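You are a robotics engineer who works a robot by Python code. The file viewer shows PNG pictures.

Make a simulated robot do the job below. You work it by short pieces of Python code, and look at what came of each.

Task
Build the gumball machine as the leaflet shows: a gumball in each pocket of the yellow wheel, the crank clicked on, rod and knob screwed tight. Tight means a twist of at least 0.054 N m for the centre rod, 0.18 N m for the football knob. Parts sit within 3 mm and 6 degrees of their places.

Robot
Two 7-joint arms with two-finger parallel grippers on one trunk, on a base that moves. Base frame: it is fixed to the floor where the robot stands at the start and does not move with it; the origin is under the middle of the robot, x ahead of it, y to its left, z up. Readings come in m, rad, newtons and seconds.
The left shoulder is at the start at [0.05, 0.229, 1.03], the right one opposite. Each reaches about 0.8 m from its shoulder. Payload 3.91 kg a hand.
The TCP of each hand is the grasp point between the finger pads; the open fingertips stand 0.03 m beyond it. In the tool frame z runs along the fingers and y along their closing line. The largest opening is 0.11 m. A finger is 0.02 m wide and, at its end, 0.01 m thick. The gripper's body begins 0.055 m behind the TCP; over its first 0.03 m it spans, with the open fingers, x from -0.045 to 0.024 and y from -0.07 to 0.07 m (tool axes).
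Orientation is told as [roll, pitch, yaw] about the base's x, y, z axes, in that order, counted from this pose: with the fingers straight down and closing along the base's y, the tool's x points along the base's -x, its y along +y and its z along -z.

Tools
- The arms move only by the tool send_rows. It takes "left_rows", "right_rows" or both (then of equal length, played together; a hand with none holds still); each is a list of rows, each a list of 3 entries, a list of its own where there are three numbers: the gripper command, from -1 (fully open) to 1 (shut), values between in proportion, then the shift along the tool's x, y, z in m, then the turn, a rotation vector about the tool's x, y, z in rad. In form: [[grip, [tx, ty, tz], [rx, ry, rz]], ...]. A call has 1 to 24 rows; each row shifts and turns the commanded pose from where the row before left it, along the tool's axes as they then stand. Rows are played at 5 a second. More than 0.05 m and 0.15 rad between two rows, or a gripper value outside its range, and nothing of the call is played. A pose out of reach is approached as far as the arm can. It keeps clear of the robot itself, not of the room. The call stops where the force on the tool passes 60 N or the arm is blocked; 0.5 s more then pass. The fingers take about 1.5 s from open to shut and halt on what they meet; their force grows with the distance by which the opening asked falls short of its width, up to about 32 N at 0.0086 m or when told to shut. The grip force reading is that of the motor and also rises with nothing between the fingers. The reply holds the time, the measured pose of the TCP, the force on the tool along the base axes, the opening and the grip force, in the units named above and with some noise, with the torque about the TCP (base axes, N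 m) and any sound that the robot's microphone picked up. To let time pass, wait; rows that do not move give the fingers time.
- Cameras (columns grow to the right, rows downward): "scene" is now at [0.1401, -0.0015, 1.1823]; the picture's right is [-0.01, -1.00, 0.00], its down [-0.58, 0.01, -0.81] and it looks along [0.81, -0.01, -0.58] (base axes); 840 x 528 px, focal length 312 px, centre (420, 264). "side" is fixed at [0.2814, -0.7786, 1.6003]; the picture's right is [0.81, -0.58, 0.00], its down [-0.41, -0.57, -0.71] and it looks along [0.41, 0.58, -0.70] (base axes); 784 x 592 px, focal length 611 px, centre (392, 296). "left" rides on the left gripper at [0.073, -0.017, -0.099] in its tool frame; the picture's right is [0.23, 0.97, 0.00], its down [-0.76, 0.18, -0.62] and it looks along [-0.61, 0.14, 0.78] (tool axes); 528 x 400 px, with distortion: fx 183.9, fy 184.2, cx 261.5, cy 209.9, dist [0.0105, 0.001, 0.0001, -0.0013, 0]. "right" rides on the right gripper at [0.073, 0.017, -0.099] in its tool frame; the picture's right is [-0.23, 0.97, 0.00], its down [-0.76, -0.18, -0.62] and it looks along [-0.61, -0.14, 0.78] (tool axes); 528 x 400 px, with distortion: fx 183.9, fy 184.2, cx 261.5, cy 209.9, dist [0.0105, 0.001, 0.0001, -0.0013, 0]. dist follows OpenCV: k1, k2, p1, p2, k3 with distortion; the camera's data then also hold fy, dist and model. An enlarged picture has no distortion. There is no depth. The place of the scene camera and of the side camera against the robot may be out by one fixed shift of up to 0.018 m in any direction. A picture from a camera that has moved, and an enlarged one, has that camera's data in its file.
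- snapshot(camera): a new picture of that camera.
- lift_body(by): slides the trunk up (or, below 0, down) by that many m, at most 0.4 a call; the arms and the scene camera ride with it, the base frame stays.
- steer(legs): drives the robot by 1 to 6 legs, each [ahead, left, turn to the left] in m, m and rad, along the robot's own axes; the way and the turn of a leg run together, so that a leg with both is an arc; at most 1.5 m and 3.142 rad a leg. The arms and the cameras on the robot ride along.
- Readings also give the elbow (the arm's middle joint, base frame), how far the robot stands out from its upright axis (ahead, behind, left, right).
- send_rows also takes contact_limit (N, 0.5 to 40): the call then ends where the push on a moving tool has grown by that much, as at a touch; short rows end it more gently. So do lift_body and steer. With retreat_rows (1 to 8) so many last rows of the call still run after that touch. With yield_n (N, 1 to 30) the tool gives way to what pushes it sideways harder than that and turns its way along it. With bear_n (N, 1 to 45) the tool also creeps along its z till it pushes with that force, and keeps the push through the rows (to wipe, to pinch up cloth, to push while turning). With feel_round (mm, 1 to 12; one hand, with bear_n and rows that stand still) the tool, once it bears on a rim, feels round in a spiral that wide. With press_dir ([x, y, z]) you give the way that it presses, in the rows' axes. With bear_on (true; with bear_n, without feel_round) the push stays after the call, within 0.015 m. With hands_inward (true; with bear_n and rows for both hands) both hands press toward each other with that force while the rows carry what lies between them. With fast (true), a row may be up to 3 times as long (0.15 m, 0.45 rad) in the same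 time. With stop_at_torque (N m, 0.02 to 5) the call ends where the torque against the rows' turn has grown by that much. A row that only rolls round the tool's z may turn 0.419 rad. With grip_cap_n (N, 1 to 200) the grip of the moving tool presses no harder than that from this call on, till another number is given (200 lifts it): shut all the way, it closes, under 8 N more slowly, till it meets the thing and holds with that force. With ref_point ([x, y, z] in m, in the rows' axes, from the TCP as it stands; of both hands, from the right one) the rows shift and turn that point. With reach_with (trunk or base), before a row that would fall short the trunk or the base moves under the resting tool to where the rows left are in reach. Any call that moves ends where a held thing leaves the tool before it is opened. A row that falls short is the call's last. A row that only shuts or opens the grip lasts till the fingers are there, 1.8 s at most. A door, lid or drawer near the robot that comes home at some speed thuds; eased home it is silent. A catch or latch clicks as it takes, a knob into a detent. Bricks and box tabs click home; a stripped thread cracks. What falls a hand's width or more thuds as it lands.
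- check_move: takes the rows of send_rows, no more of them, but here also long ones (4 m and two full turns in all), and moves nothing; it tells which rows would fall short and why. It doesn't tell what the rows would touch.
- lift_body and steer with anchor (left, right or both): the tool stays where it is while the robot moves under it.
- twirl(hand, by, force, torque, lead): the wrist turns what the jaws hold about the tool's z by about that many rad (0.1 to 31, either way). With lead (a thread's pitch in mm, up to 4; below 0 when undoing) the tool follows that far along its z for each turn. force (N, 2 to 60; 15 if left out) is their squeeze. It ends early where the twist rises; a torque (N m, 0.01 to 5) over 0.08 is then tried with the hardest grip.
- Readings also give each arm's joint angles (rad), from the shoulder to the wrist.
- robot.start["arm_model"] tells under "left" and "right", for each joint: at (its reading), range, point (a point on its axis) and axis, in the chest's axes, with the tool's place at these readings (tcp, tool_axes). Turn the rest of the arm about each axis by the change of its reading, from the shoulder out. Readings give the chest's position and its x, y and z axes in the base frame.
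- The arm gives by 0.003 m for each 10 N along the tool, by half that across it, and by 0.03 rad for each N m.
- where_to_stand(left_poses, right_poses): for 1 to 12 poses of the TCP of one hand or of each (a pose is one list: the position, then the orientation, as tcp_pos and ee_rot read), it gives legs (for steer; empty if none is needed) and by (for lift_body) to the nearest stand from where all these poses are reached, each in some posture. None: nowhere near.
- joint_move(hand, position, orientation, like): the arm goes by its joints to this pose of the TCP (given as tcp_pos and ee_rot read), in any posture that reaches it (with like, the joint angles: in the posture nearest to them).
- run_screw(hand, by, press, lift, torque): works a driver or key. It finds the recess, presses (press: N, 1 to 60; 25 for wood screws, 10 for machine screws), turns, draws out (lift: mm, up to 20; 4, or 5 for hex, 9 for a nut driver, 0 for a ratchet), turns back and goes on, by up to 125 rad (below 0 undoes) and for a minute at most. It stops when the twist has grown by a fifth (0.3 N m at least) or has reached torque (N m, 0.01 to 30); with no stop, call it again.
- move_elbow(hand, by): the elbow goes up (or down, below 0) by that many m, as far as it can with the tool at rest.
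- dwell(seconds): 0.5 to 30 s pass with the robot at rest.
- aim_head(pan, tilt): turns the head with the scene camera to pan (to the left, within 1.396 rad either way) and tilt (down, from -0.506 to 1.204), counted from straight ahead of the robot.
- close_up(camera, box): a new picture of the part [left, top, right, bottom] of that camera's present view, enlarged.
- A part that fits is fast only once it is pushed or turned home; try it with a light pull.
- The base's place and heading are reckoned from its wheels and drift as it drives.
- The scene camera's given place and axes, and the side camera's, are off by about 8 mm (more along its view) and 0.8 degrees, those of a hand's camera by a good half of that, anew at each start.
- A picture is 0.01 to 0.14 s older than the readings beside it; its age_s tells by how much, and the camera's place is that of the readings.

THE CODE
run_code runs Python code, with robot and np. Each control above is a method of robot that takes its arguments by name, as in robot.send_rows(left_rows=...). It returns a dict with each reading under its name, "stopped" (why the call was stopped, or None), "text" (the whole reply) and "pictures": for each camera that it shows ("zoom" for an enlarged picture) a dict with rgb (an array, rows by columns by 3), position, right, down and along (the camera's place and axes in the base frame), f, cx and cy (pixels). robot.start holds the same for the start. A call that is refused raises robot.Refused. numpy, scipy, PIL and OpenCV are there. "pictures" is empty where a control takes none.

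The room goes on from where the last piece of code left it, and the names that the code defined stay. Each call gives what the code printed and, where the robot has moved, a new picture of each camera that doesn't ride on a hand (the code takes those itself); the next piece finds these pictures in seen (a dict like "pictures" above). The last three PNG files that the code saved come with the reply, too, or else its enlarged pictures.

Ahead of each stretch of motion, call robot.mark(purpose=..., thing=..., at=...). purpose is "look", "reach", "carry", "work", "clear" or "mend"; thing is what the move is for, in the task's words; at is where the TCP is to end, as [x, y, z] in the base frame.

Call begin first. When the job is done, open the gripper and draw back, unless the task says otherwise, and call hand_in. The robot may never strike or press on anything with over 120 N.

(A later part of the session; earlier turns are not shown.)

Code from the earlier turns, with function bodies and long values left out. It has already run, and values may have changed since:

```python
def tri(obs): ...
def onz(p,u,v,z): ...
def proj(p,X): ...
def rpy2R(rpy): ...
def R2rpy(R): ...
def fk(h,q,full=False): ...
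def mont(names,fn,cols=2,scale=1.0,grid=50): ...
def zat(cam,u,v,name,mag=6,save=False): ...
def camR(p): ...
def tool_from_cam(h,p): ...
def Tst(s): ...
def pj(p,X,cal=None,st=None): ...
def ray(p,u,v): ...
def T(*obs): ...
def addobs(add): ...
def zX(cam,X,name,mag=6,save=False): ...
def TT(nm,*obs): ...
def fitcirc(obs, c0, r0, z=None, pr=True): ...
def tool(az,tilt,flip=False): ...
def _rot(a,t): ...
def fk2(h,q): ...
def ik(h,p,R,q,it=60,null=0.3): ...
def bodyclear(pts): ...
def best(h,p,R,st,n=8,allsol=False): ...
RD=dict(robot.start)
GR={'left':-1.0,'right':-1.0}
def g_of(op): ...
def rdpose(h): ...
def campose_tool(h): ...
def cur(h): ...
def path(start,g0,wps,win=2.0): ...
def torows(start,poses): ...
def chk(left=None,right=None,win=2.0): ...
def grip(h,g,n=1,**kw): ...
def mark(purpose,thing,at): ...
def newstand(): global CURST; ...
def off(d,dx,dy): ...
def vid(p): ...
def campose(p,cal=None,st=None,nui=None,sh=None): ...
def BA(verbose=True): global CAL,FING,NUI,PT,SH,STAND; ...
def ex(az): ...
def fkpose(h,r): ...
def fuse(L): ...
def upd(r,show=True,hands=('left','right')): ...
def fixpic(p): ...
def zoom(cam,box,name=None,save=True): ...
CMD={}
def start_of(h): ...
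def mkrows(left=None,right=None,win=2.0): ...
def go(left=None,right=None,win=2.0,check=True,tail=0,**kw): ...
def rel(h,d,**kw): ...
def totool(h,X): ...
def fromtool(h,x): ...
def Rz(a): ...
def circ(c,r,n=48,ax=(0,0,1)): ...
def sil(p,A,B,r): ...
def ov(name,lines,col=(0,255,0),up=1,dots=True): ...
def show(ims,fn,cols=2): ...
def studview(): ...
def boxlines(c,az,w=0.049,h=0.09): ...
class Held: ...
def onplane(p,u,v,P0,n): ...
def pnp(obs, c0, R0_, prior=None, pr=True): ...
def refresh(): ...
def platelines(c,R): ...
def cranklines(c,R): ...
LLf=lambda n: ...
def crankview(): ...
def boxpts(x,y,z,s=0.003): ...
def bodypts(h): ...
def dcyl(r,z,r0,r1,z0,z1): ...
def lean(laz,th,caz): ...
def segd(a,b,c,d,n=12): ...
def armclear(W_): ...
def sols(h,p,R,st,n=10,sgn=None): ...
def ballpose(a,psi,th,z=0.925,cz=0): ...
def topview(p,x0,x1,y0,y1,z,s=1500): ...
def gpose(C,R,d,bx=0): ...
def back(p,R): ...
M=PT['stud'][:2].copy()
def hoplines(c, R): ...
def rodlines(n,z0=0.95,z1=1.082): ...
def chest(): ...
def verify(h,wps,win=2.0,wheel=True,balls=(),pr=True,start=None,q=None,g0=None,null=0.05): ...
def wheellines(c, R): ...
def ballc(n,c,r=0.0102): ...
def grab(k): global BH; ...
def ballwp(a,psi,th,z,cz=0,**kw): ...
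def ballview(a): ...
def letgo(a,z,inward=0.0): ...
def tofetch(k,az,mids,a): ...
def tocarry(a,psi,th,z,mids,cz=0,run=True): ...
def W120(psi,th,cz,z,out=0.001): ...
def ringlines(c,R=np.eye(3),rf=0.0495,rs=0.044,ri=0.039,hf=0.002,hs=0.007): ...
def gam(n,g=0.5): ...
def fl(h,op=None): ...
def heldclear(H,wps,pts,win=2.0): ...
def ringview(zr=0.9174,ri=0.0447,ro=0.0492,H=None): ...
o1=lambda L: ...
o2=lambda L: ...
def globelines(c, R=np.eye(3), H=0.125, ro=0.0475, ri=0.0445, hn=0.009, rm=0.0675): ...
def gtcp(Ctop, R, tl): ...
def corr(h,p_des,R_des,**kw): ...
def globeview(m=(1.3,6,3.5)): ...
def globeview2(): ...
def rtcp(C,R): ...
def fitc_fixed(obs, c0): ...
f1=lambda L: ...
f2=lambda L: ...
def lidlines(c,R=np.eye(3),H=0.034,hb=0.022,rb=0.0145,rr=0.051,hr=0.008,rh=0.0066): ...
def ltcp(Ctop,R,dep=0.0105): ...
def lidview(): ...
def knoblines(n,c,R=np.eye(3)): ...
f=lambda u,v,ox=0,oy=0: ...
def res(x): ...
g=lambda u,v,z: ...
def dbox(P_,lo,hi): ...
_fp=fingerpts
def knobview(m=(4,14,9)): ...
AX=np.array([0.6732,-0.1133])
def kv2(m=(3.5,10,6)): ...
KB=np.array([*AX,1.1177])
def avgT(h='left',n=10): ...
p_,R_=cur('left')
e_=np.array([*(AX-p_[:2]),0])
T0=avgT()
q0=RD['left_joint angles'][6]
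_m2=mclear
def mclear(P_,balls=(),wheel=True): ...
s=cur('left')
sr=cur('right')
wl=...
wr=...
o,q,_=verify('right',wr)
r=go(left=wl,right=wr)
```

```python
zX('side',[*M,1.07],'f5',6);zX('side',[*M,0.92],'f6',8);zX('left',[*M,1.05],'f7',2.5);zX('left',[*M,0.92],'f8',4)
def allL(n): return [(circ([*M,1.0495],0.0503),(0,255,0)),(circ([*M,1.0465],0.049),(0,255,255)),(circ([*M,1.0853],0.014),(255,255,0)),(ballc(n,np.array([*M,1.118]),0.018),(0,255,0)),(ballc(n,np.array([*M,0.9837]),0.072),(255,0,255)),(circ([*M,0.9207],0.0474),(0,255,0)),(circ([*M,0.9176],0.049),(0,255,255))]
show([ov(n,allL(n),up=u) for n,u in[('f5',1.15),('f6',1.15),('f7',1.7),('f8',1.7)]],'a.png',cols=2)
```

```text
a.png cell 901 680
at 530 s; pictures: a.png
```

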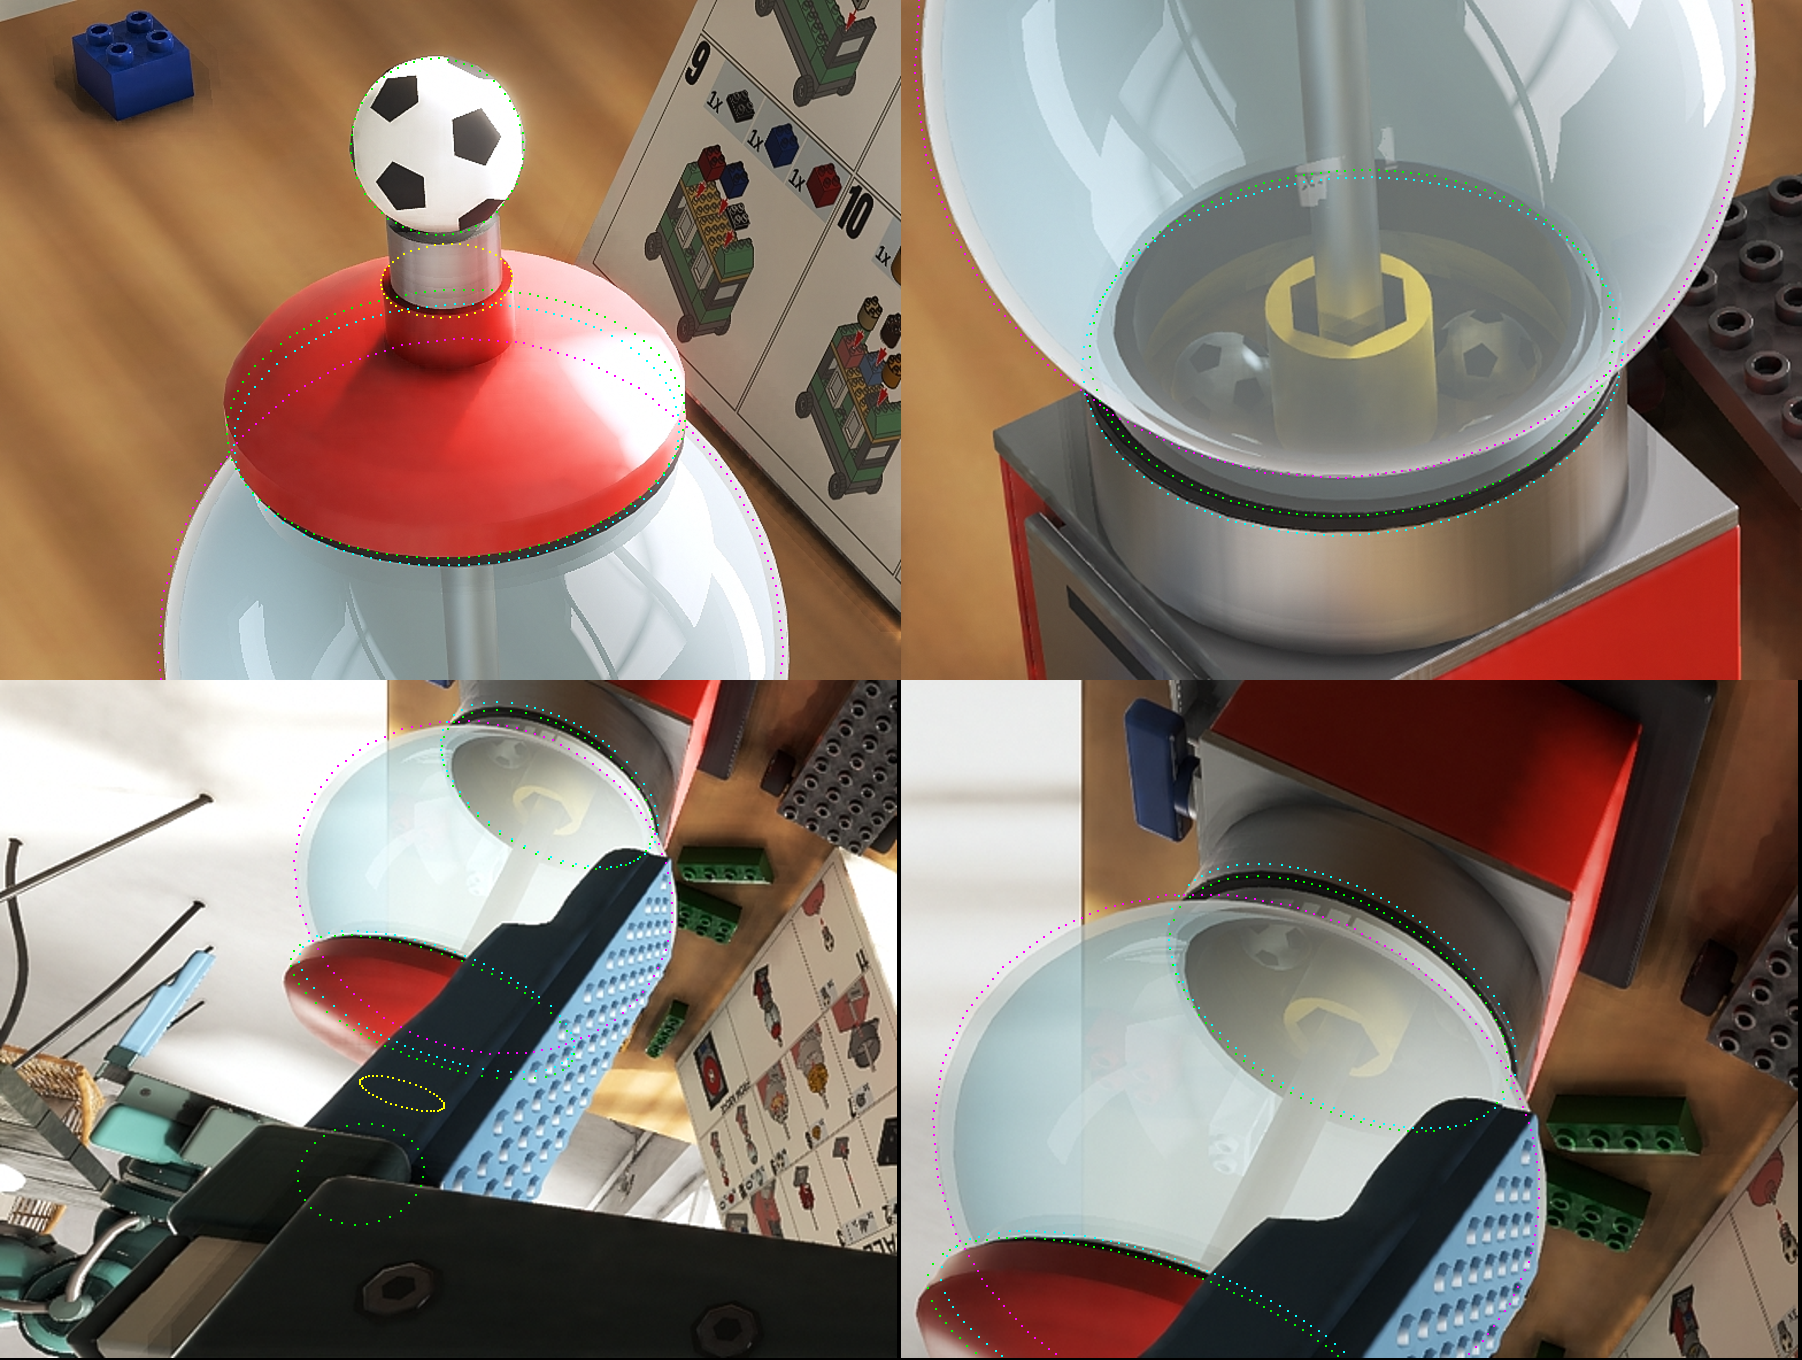

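Request:
hand_in()

```text
Handed in.
```

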